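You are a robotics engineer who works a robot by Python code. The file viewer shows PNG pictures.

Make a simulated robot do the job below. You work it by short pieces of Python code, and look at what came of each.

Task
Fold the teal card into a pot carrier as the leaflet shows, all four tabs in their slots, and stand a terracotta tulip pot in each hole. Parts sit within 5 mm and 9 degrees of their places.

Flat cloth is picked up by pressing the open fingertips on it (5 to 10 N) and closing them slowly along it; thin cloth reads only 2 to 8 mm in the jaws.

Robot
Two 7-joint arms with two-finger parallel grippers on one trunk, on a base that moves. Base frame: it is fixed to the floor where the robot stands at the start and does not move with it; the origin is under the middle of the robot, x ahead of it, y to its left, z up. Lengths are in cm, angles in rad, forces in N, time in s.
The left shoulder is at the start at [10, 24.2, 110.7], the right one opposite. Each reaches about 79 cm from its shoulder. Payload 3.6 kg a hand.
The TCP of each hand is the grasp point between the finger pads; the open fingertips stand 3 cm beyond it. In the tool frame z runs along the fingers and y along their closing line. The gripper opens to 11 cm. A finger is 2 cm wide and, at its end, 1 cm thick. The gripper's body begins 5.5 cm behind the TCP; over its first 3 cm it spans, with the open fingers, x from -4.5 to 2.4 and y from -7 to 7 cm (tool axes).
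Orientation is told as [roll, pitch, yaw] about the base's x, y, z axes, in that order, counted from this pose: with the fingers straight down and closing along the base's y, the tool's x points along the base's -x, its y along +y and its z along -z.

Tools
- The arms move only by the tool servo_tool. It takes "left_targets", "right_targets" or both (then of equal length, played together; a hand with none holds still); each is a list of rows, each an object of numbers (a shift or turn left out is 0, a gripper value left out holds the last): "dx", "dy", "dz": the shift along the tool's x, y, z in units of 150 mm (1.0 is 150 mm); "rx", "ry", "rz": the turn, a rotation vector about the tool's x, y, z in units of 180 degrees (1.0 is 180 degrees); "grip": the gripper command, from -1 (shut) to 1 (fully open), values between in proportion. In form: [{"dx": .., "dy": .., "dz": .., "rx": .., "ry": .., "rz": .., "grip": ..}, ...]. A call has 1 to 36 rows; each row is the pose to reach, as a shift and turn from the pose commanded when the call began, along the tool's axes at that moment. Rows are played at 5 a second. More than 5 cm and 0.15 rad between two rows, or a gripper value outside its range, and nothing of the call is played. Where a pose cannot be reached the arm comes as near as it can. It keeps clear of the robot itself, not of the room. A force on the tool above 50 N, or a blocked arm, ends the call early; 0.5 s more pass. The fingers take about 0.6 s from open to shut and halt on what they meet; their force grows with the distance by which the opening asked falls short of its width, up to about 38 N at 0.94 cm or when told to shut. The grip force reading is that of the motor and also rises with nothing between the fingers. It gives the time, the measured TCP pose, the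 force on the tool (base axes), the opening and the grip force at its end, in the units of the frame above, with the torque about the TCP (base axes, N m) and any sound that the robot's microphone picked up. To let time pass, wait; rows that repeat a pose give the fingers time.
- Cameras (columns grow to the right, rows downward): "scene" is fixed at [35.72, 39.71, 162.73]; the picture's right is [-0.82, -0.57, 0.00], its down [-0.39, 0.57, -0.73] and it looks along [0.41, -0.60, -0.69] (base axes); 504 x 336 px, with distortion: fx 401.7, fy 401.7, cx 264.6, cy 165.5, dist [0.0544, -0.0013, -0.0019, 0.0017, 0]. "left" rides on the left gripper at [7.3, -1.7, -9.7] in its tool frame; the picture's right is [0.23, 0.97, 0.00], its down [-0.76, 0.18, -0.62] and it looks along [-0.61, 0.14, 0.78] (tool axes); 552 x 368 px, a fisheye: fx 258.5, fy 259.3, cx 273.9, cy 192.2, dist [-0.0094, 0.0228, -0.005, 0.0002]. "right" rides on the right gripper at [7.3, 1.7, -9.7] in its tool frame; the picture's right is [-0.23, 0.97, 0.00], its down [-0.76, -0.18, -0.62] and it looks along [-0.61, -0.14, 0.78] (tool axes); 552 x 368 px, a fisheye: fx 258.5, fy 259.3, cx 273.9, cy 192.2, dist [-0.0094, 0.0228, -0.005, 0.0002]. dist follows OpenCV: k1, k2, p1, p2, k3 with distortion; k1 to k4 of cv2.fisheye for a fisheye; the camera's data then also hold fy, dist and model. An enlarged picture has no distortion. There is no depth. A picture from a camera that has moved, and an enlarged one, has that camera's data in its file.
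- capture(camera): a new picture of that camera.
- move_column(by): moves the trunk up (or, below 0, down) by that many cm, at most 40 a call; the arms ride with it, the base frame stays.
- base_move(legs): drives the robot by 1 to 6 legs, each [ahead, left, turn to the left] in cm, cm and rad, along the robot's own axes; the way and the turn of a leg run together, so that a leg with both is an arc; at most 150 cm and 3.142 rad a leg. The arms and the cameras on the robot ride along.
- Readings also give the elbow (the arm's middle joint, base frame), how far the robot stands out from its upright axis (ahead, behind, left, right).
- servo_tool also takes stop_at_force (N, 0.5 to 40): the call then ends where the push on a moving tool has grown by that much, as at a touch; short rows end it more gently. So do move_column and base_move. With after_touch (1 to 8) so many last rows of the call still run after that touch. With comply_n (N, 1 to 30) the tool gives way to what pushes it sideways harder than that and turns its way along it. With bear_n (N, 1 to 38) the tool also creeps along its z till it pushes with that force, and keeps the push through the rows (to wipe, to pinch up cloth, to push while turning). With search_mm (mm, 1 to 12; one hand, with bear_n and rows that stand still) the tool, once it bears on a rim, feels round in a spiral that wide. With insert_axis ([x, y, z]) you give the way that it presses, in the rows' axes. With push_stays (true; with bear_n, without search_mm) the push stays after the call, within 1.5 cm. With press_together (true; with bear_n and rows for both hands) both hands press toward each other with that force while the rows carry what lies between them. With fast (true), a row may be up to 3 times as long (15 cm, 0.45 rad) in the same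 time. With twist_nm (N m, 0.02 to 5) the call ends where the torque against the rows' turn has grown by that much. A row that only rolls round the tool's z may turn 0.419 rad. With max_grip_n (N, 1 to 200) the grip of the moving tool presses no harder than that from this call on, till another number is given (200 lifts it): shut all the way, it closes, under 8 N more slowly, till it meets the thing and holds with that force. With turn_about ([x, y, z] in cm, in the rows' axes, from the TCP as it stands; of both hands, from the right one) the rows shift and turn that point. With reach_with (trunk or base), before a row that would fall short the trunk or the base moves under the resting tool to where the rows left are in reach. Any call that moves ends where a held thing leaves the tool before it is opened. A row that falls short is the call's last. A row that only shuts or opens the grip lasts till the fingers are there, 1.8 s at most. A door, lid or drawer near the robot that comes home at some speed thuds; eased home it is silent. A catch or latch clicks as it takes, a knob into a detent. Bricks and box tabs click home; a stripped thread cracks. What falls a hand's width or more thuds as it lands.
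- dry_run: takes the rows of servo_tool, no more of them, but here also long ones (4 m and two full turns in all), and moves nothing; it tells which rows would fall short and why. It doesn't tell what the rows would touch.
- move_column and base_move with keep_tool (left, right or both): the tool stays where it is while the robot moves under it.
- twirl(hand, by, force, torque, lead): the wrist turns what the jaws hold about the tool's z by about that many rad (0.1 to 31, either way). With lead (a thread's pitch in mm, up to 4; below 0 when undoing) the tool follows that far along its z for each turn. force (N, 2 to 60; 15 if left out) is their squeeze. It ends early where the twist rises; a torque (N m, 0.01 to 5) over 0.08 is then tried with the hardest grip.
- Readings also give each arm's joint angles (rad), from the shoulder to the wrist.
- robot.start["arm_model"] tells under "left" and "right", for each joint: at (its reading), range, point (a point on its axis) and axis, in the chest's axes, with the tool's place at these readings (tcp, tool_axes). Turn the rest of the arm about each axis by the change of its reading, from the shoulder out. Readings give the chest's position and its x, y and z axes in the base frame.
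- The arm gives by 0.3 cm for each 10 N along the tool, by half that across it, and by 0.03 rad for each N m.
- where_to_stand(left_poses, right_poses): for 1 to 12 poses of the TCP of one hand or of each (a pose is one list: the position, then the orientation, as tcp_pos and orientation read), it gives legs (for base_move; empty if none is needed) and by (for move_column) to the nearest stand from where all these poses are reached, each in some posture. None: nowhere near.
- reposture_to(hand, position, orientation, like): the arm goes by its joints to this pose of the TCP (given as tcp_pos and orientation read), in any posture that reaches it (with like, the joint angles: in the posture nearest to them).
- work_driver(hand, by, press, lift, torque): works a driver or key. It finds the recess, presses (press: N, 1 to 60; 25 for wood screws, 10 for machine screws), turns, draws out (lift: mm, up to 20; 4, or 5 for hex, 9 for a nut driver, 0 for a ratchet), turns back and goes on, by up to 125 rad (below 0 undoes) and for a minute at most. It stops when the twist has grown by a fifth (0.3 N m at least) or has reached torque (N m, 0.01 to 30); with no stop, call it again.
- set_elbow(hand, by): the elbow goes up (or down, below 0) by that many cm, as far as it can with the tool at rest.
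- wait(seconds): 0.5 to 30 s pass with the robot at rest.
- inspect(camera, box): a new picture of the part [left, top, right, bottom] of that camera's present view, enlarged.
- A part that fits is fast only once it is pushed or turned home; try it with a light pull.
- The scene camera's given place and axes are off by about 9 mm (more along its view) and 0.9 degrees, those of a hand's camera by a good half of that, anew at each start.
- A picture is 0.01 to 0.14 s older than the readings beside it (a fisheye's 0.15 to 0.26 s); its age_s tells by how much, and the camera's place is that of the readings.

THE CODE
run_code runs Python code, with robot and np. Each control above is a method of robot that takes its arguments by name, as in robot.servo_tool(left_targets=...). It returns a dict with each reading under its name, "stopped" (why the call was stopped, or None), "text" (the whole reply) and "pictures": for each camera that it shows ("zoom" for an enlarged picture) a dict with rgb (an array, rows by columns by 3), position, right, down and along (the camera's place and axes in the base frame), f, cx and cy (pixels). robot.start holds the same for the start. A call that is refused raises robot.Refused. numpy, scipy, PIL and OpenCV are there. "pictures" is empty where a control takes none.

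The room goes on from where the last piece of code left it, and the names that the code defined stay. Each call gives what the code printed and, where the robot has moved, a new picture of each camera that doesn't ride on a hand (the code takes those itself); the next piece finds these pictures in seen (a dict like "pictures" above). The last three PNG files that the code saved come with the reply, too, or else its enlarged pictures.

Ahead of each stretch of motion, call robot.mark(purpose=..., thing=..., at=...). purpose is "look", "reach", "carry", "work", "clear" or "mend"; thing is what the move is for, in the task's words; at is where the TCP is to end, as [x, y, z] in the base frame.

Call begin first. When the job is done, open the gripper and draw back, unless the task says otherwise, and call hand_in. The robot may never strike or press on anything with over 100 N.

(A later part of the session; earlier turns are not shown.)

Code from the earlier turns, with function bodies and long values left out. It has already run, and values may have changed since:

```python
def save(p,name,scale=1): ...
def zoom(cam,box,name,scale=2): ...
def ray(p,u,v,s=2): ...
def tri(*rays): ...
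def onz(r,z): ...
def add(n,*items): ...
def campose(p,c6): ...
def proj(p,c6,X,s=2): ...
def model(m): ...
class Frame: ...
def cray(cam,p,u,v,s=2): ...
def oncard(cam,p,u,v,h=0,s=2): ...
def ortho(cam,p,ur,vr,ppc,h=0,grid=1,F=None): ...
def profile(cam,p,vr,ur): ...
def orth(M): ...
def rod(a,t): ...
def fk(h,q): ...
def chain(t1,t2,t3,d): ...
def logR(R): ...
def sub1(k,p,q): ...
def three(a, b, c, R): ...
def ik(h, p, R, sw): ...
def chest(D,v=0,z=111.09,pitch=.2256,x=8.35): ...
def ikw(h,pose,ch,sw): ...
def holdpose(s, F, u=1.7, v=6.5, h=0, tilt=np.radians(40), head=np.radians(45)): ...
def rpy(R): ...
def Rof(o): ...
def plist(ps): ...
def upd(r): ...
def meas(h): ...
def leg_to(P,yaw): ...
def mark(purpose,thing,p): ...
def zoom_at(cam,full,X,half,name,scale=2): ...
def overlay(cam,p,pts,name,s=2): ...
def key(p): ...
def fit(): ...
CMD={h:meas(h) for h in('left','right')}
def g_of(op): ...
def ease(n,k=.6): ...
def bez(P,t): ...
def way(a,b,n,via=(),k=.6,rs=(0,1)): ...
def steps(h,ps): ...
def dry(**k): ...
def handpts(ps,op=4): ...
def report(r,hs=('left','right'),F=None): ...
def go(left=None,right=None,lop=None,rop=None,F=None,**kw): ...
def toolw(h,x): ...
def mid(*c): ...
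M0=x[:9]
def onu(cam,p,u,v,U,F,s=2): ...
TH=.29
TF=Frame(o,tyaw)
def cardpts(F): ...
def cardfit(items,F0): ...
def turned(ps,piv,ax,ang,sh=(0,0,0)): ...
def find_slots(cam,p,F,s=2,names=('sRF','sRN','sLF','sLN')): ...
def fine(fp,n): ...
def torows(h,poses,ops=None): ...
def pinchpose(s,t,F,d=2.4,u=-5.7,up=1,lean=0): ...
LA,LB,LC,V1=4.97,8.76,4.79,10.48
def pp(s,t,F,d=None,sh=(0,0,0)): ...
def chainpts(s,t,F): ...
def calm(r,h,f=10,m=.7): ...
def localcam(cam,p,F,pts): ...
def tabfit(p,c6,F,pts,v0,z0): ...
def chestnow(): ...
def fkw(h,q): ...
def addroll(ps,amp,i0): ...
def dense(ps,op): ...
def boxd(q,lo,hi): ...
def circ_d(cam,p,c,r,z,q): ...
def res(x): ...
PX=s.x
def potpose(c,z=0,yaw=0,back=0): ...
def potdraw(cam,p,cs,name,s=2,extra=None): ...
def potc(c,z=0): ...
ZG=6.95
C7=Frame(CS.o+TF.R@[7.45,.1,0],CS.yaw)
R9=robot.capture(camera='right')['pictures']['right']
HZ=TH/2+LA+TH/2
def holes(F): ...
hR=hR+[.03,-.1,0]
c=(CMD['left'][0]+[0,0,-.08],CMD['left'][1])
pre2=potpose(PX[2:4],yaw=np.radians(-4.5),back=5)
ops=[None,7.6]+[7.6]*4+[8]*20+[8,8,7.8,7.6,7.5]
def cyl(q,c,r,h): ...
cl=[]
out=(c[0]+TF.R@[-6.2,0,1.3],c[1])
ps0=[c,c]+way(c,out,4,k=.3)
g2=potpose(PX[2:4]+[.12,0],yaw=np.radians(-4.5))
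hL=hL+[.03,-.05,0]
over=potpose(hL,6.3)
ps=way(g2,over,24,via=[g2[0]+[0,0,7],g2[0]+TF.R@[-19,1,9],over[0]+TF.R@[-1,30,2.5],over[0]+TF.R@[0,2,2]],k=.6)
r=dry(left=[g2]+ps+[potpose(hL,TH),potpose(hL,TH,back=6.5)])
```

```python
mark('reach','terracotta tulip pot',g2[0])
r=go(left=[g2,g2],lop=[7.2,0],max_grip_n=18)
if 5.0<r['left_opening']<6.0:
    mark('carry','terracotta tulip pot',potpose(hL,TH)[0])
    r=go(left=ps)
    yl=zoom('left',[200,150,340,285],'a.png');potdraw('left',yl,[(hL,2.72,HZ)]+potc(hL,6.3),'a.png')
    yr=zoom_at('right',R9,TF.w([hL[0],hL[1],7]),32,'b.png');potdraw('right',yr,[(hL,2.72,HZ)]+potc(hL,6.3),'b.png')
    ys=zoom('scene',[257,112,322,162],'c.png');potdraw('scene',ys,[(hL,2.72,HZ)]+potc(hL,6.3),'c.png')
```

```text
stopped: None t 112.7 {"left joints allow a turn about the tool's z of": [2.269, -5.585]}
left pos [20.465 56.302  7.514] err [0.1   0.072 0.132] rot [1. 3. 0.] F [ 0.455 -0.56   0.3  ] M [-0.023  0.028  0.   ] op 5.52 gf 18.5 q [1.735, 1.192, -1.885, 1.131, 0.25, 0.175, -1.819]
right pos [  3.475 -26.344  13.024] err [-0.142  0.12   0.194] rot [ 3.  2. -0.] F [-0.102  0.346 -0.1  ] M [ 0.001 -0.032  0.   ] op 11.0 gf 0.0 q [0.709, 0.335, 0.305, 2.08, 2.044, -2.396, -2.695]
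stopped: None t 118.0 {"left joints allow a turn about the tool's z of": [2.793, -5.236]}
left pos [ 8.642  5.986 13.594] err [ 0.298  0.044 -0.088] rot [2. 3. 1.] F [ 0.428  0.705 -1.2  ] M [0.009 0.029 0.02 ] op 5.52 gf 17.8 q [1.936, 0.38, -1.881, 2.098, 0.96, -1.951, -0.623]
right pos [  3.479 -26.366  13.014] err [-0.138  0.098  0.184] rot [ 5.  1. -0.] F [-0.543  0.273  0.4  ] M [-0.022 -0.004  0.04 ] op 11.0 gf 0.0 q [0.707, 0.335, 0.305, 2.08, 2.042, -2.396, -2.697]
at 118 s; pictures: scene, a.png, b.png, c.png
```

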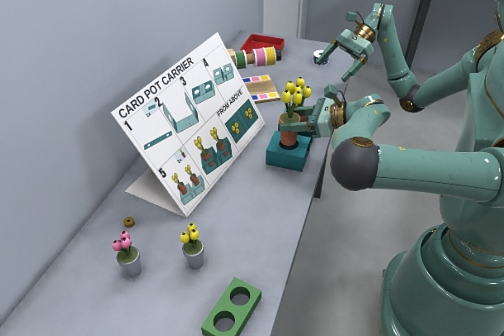

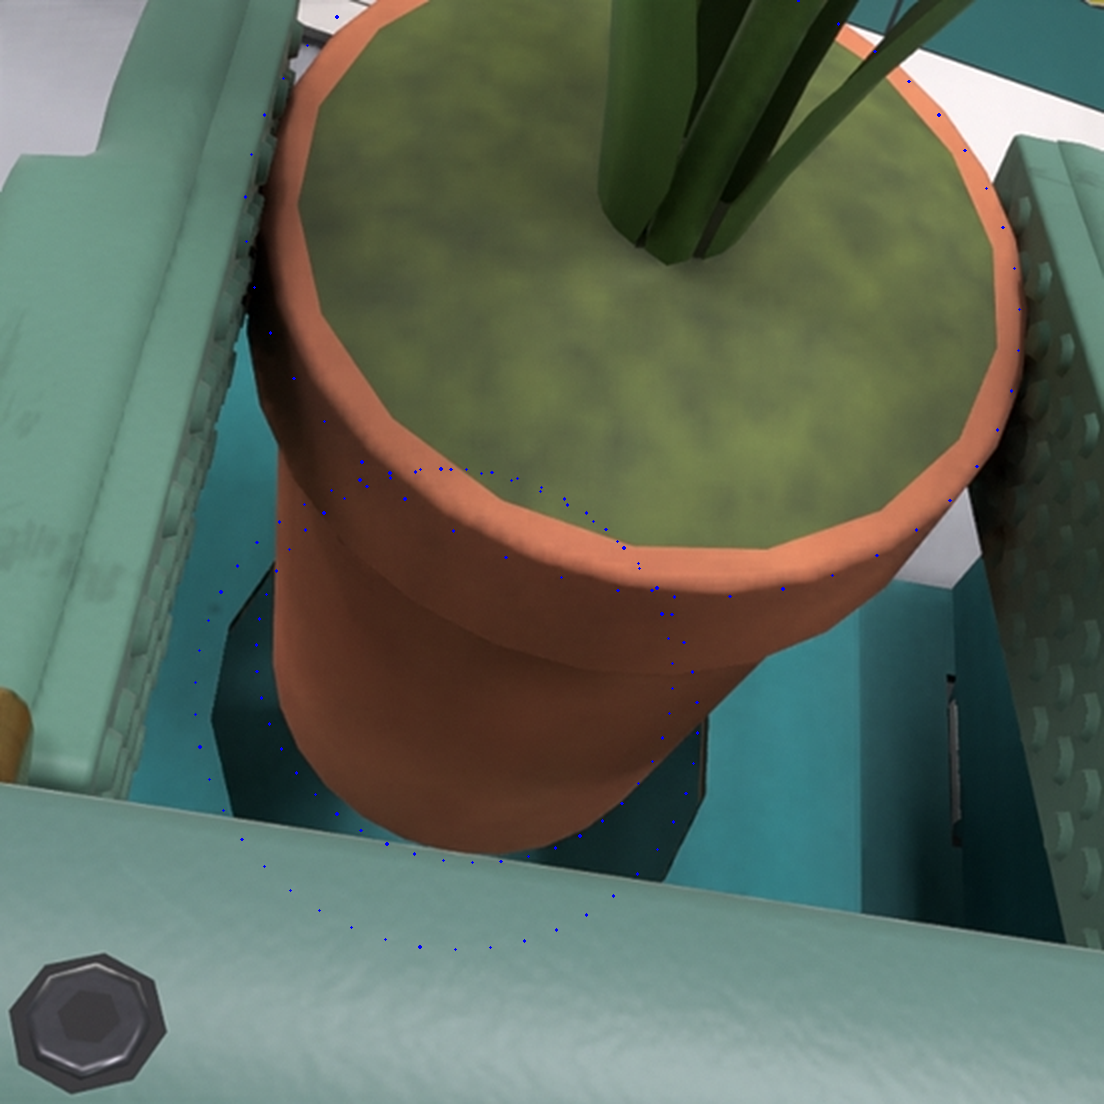

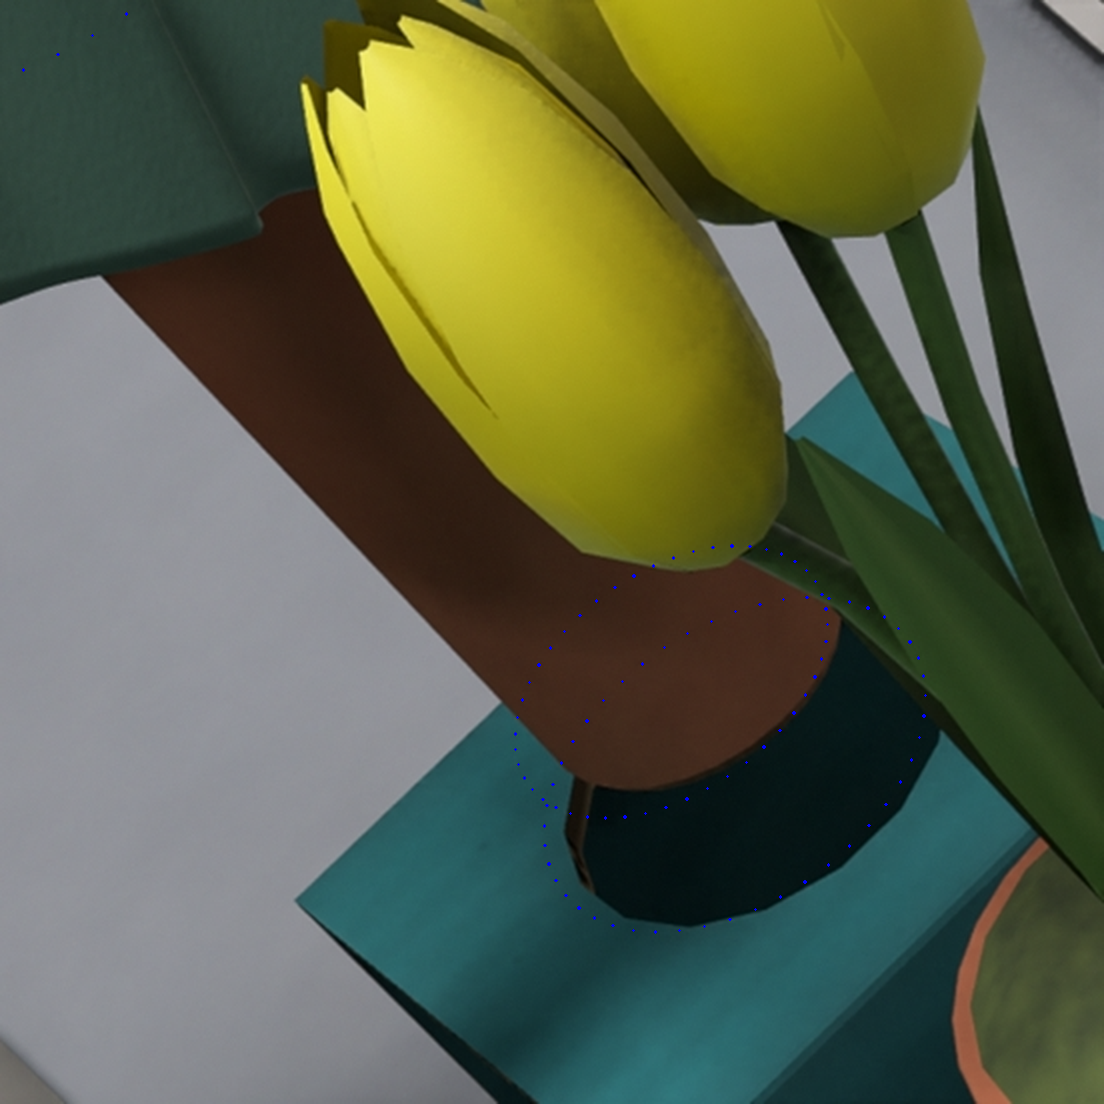

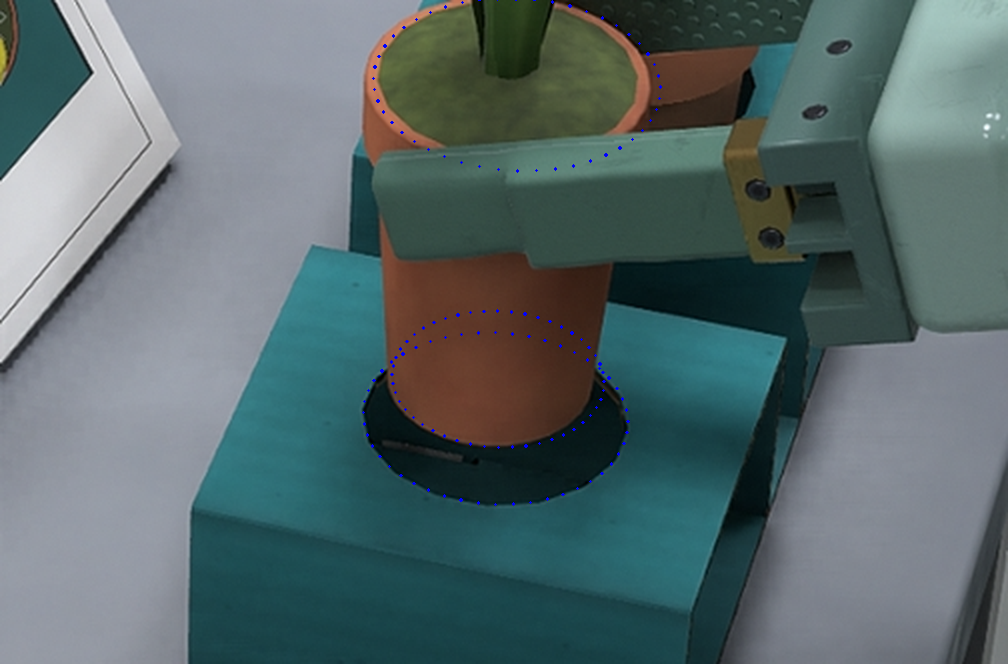

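```python
h2=hL+[-.15,-.02,0]
a=potpose(h2,5.4);b=potpose(h2,.8);c_=potpose(h2,-.1)
mark('carry','terracotta tulip pot',potpose(h2,TH)[0])
r=go(left=[a]+way(a,b,8,k=0)+way(b,c_,6,k=0),stop_at_force=3.5)
ys=zoom('scene',[257,118,322,168],'c.png');potdraw('scene',ys,potc(hL,TH),'c.png')
```

```text
stopped: stopped in row 14 (left hand): the force on the tool changed by as much as was asked; the commanded pose now lies on the row's line, as far along as the tool got t 121.8 {"left joints allow a turn about the tool's z of": [2.967, -5.236], 'stopped in row 14 (left hand)': "the force on the tool changed by as much as was asked; the commanded pose now lies on the row's line, as far along as the tool got"}
left pos [8.522 5.835 7.794] err [0. 0. 0.] rot [0. 0. 0.] F [ 0.178  0.573 -1.8  ] M [-0.051  0.037  0.01 ] op 5.52 gf 18.1 q [1.829, 0.351, -1.974, 2.051, 0.822, -1.946, -0.552]
right pos [  3.466 -26.373  13.014] err [-0.151  0.091  0.184] rot [ 5.  1. -0.] F [ 0.257 -0.184 -0.6  ] M [ 0.013 -0.025  0.   ] op 11.0 gf 0.0 q [0.71, 0.337, 0.304, 2.082, 2.046, -2.395, -2.693]
at 122 s; pictures: scene, c.png
```

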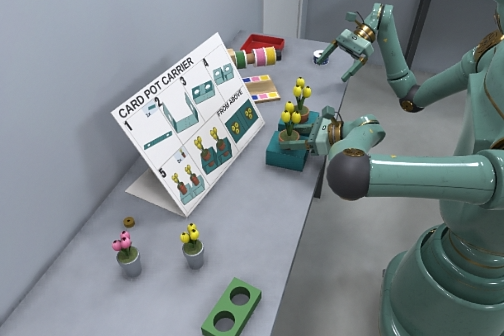

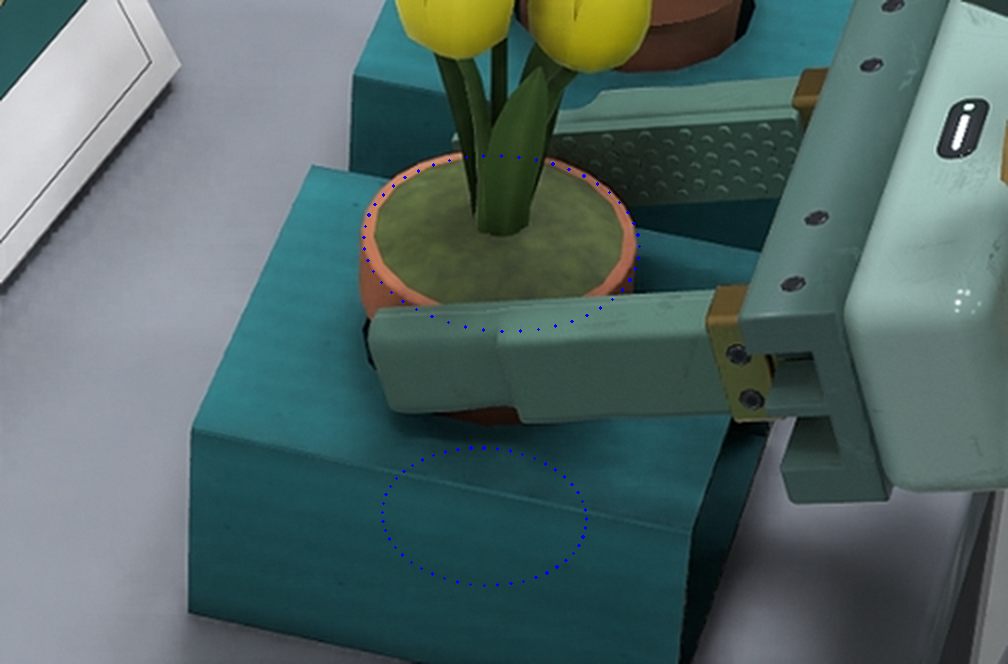

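```python
c=(CMD['left'][0]+[0,0,-.08],CMD['left'][1])
out=(c[0]+TF.R@[-6.2,0,1.3],c[1])
ok=False
for d in([-15,-6,1.5],[-13,-6,1],[-12,-4,0.5],[-10,-3,1]):
    end=(c[0]+TF.R@d,c[1])
    ps=[c,c]+way(c,out,4,k=0)+way(out,end,6,via=[out[0]+TF.R@[-4,0,.5]],k=0)
    r=dry(left=ps)
    if 'every row is in reach' in r['text']: ok=True;break
if ok:
    mark('clear','terracotta tulip pot',end[0])
    r=go(left=ps,lop=[None]+[7.6]*5+list(np.linspace(8.2,11,6)))
    Lf=robot.capture(camera='left')['pictures']['left']
    yl=zoom_at('left',Lf,C7.w([0,0,6]),135,'a.png')
    yl2=zoom_at('left',Lf,C7.w([0,0,0.5]),50,'b.png')
    ys=zoom('scene',[245,70,350,180],'c.png')
```

```text
left hand would fall short: row 11, 12 (row 11: the arm would meet the robot's body; short by 1.7 cm and 0.0 rad; the last pose is in reach with the trunk moved by 10.0 cm; with reach_with the robot looks for a place from which the rows are in reach)
left hand would fall short: row 12 (row 12: the arm would meet the robot's body; short by 2.0 cm and 0.0 rad; the last pose is in reach with the trunk moved by 5.0 cm; with reach_with the robot looks for a place from which the rows are in reach)
every row is in reach
stopped: None t 125.9 {"left joints allow a turn about the tool's z of": [0.524, -1.222]}
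left pos [-3.538  2.057  8.204] err [-0.06   0.222 -0.01 ] rot [1. 1. 5.] F [0.346 0.102 0.2  ] M [ 0.004 -0.022  0.01 ] op 10.99 gf 0.1 q [0.644, 0.08, -1.127, 2.285, 0.031, -2.159, -1.555]
right pos [  3.46  -26.36   13.024] err [-0.157  0.104  0.194] rot [ 5.  1. -0.] F [0.28  0.227 0.1  ] M [ 0.041 -0.002  0.01 ] op 11.0 gf 0.1 q [0.709, 0.337, 0.304, 2.082, 2.044, -2.395, -2.695]
at 126 s; pictures: scene, a.png, b.png, c.png
```

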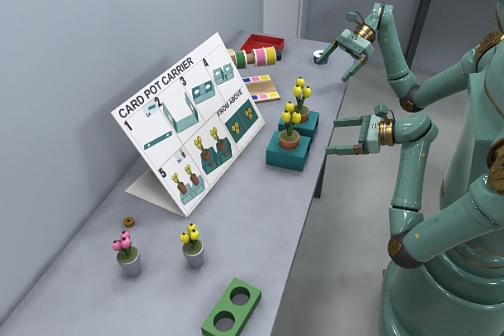

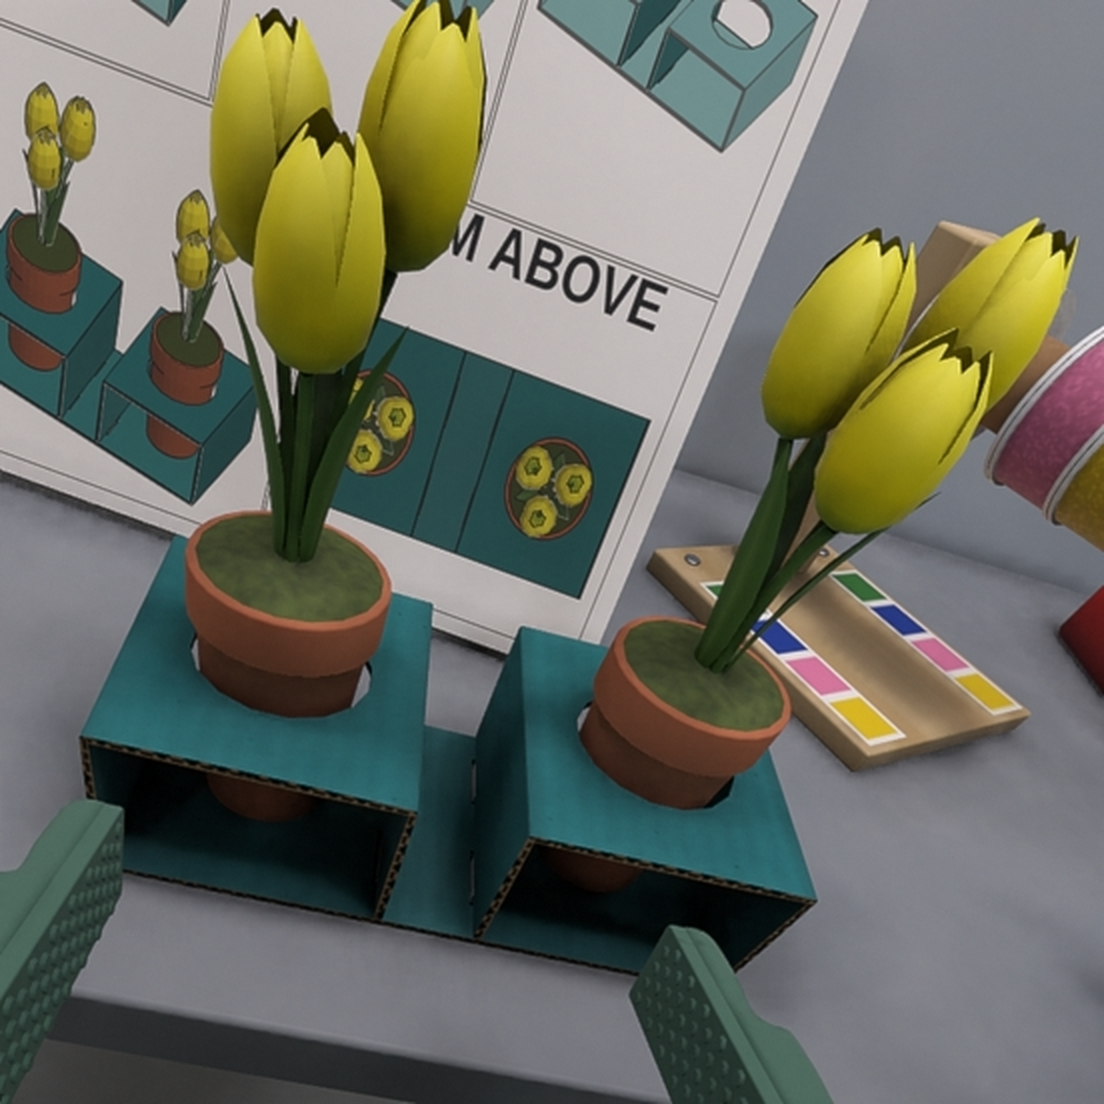

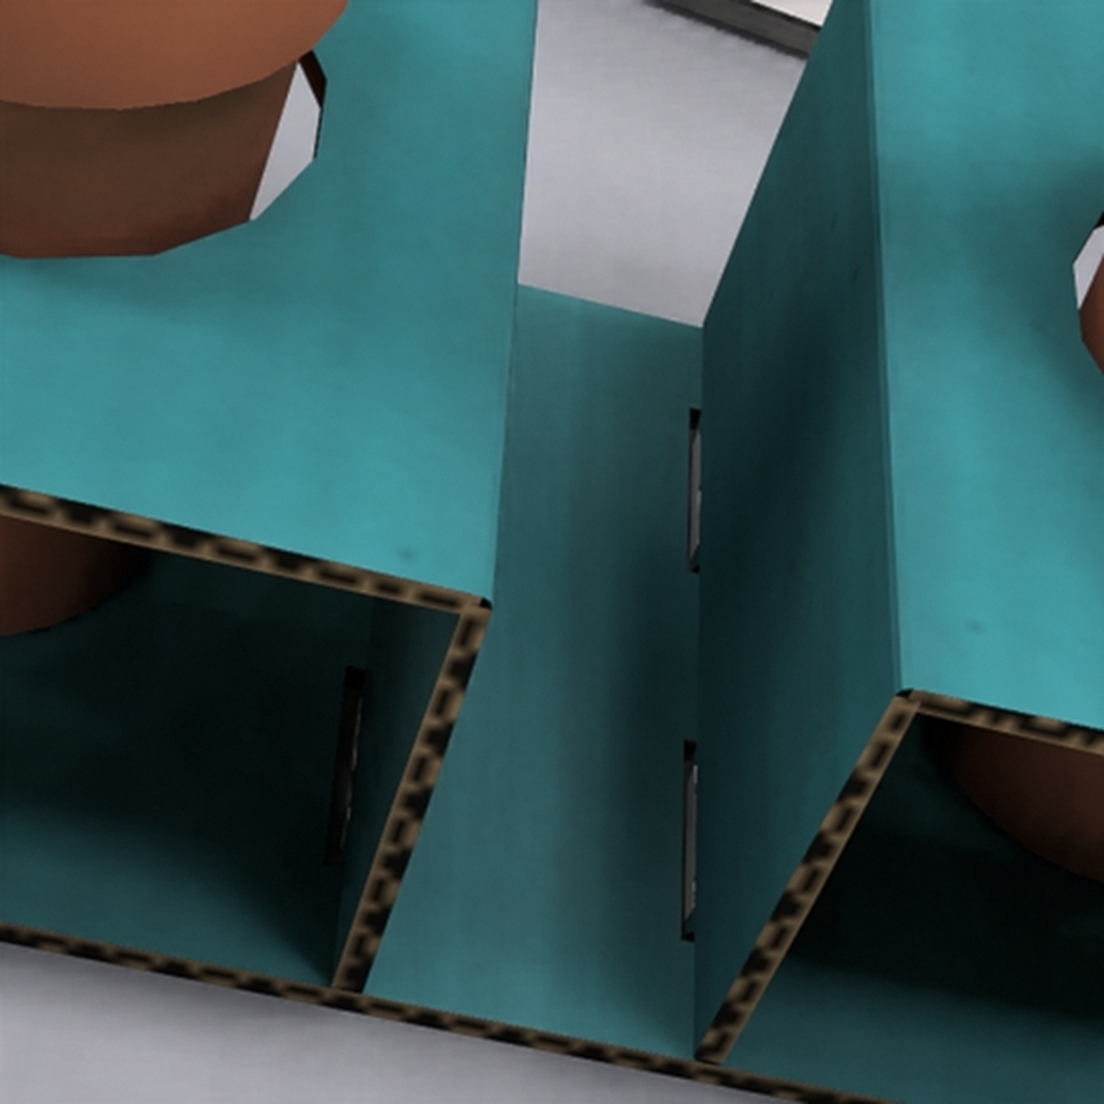

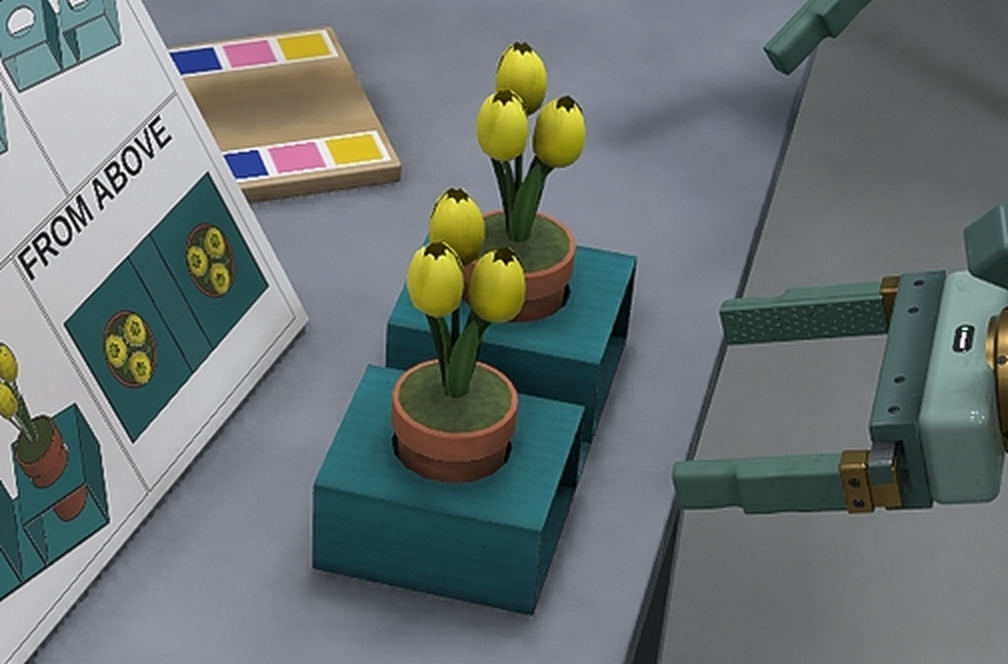

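```python
HT_=LA-TH/2
its=[(np.array([-M0[5],10.48,HT_]),'left',yl,86,741),(np.array([-M0[5],1.66,HT_]),'left',yl,412,814),(np.array([-M0[5],-1.74,HT_]),'left',yl,531,841),(np.array([-M0[5],-10.48,HT_]),'left',yl,812,902)]
C8=cardfit(its,C7)
for n,q in dict(H2L=(86,741),H3L=(412,814),EL=(379,919),H3R=(531,841),ER=(479,937),H2R=(812,902),wallL=(91,797),wallR=(741,964)).items(): print(n,onu('left',yl,*q,-M0[5],C8).round(2))
for s_,qs,ql in((1,[(499,256),(456,195),(433,251)],[(322,130),(445,8),(277,22)]),(-1,[(566,103),(521,49),(508,97)],[(957,350),(1052,235),(887,243)])):
    P=np.array([C8.l(tri(cray('scene',ys,*a),cray('left',yl,*b))[0]) for a,b in zip(qs,ql)]);m=P.mean(0);d=P-m
    print('tulip centre',m.round(2),'target',[0,s_*6.07],'angles',np.degrees(np.arctan2(d[:,1],d[:,0])).round())
mark('clear','pot carrier',CMD['left'][0]+TF.R@[-10,0,0])
r=upd(robot.base_move(legs=[[-10,0,0]]));print(r['stopped'],r.get('heard'))
Lf=robot.capture(camera='left')['pictures']['left']
yl3=zoom_at('left',Lf,C7.w([0,0,4]),95,'a.png')
```

```text
card in T [ 9.582 -0.146  0.29 ] yaw 0.0097 res [-8.5 -2.5  3.  -1.1  3.4 -1.8  5.6 -0.4]
H2L [-5.17 10.27  4.8 ]
H3L [-5.17  1.73  4.76]
EL [-5.17  1.61  0.07]
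H3R [-5.17 -1.68  4.73]
ER [-5.17 -1.74  0.16]
H2R [ -5.17 -10.34   4.76]
wallL [-5.17 10.36  2.85]
wallR [ -5.17 -10.32   1.45]
tulip centre [ 0.27  6.17 16.44] target [0, 6.07] angles [176. -64.  56.]
tulip centre [ 0.14 -6.05 16.46] target [0, -6.07] angles [176. -60.  62.]
None None
at 127 s; pictures: scene, a.png
```

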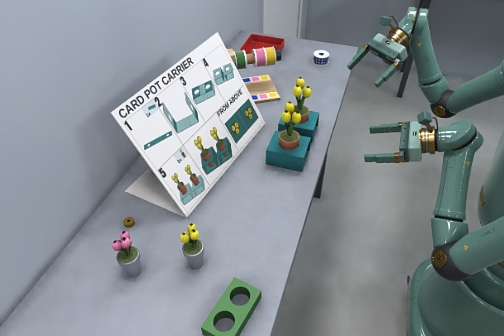

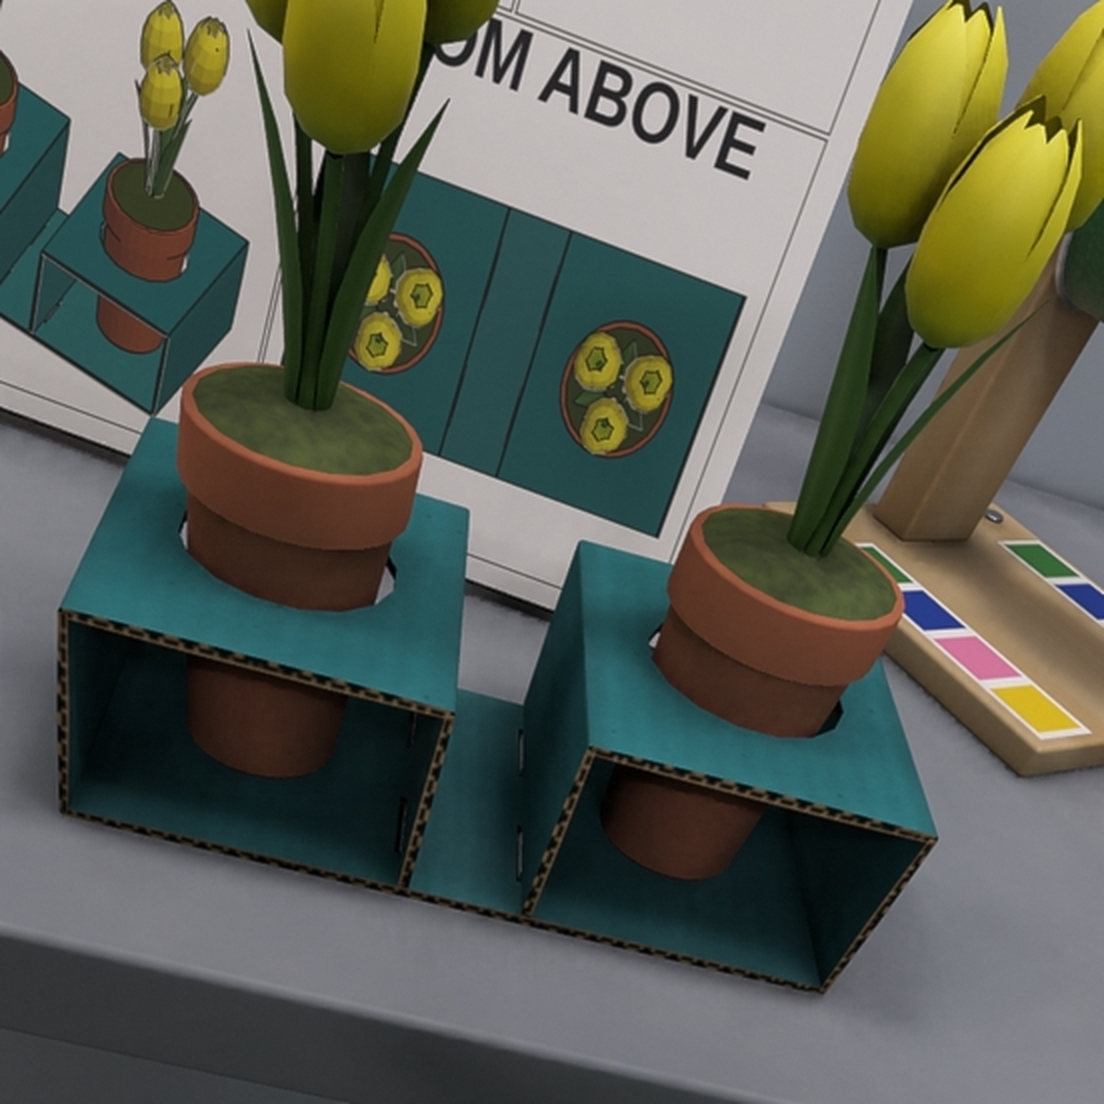

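Request:
hand_in()

```text
Handed in.
```

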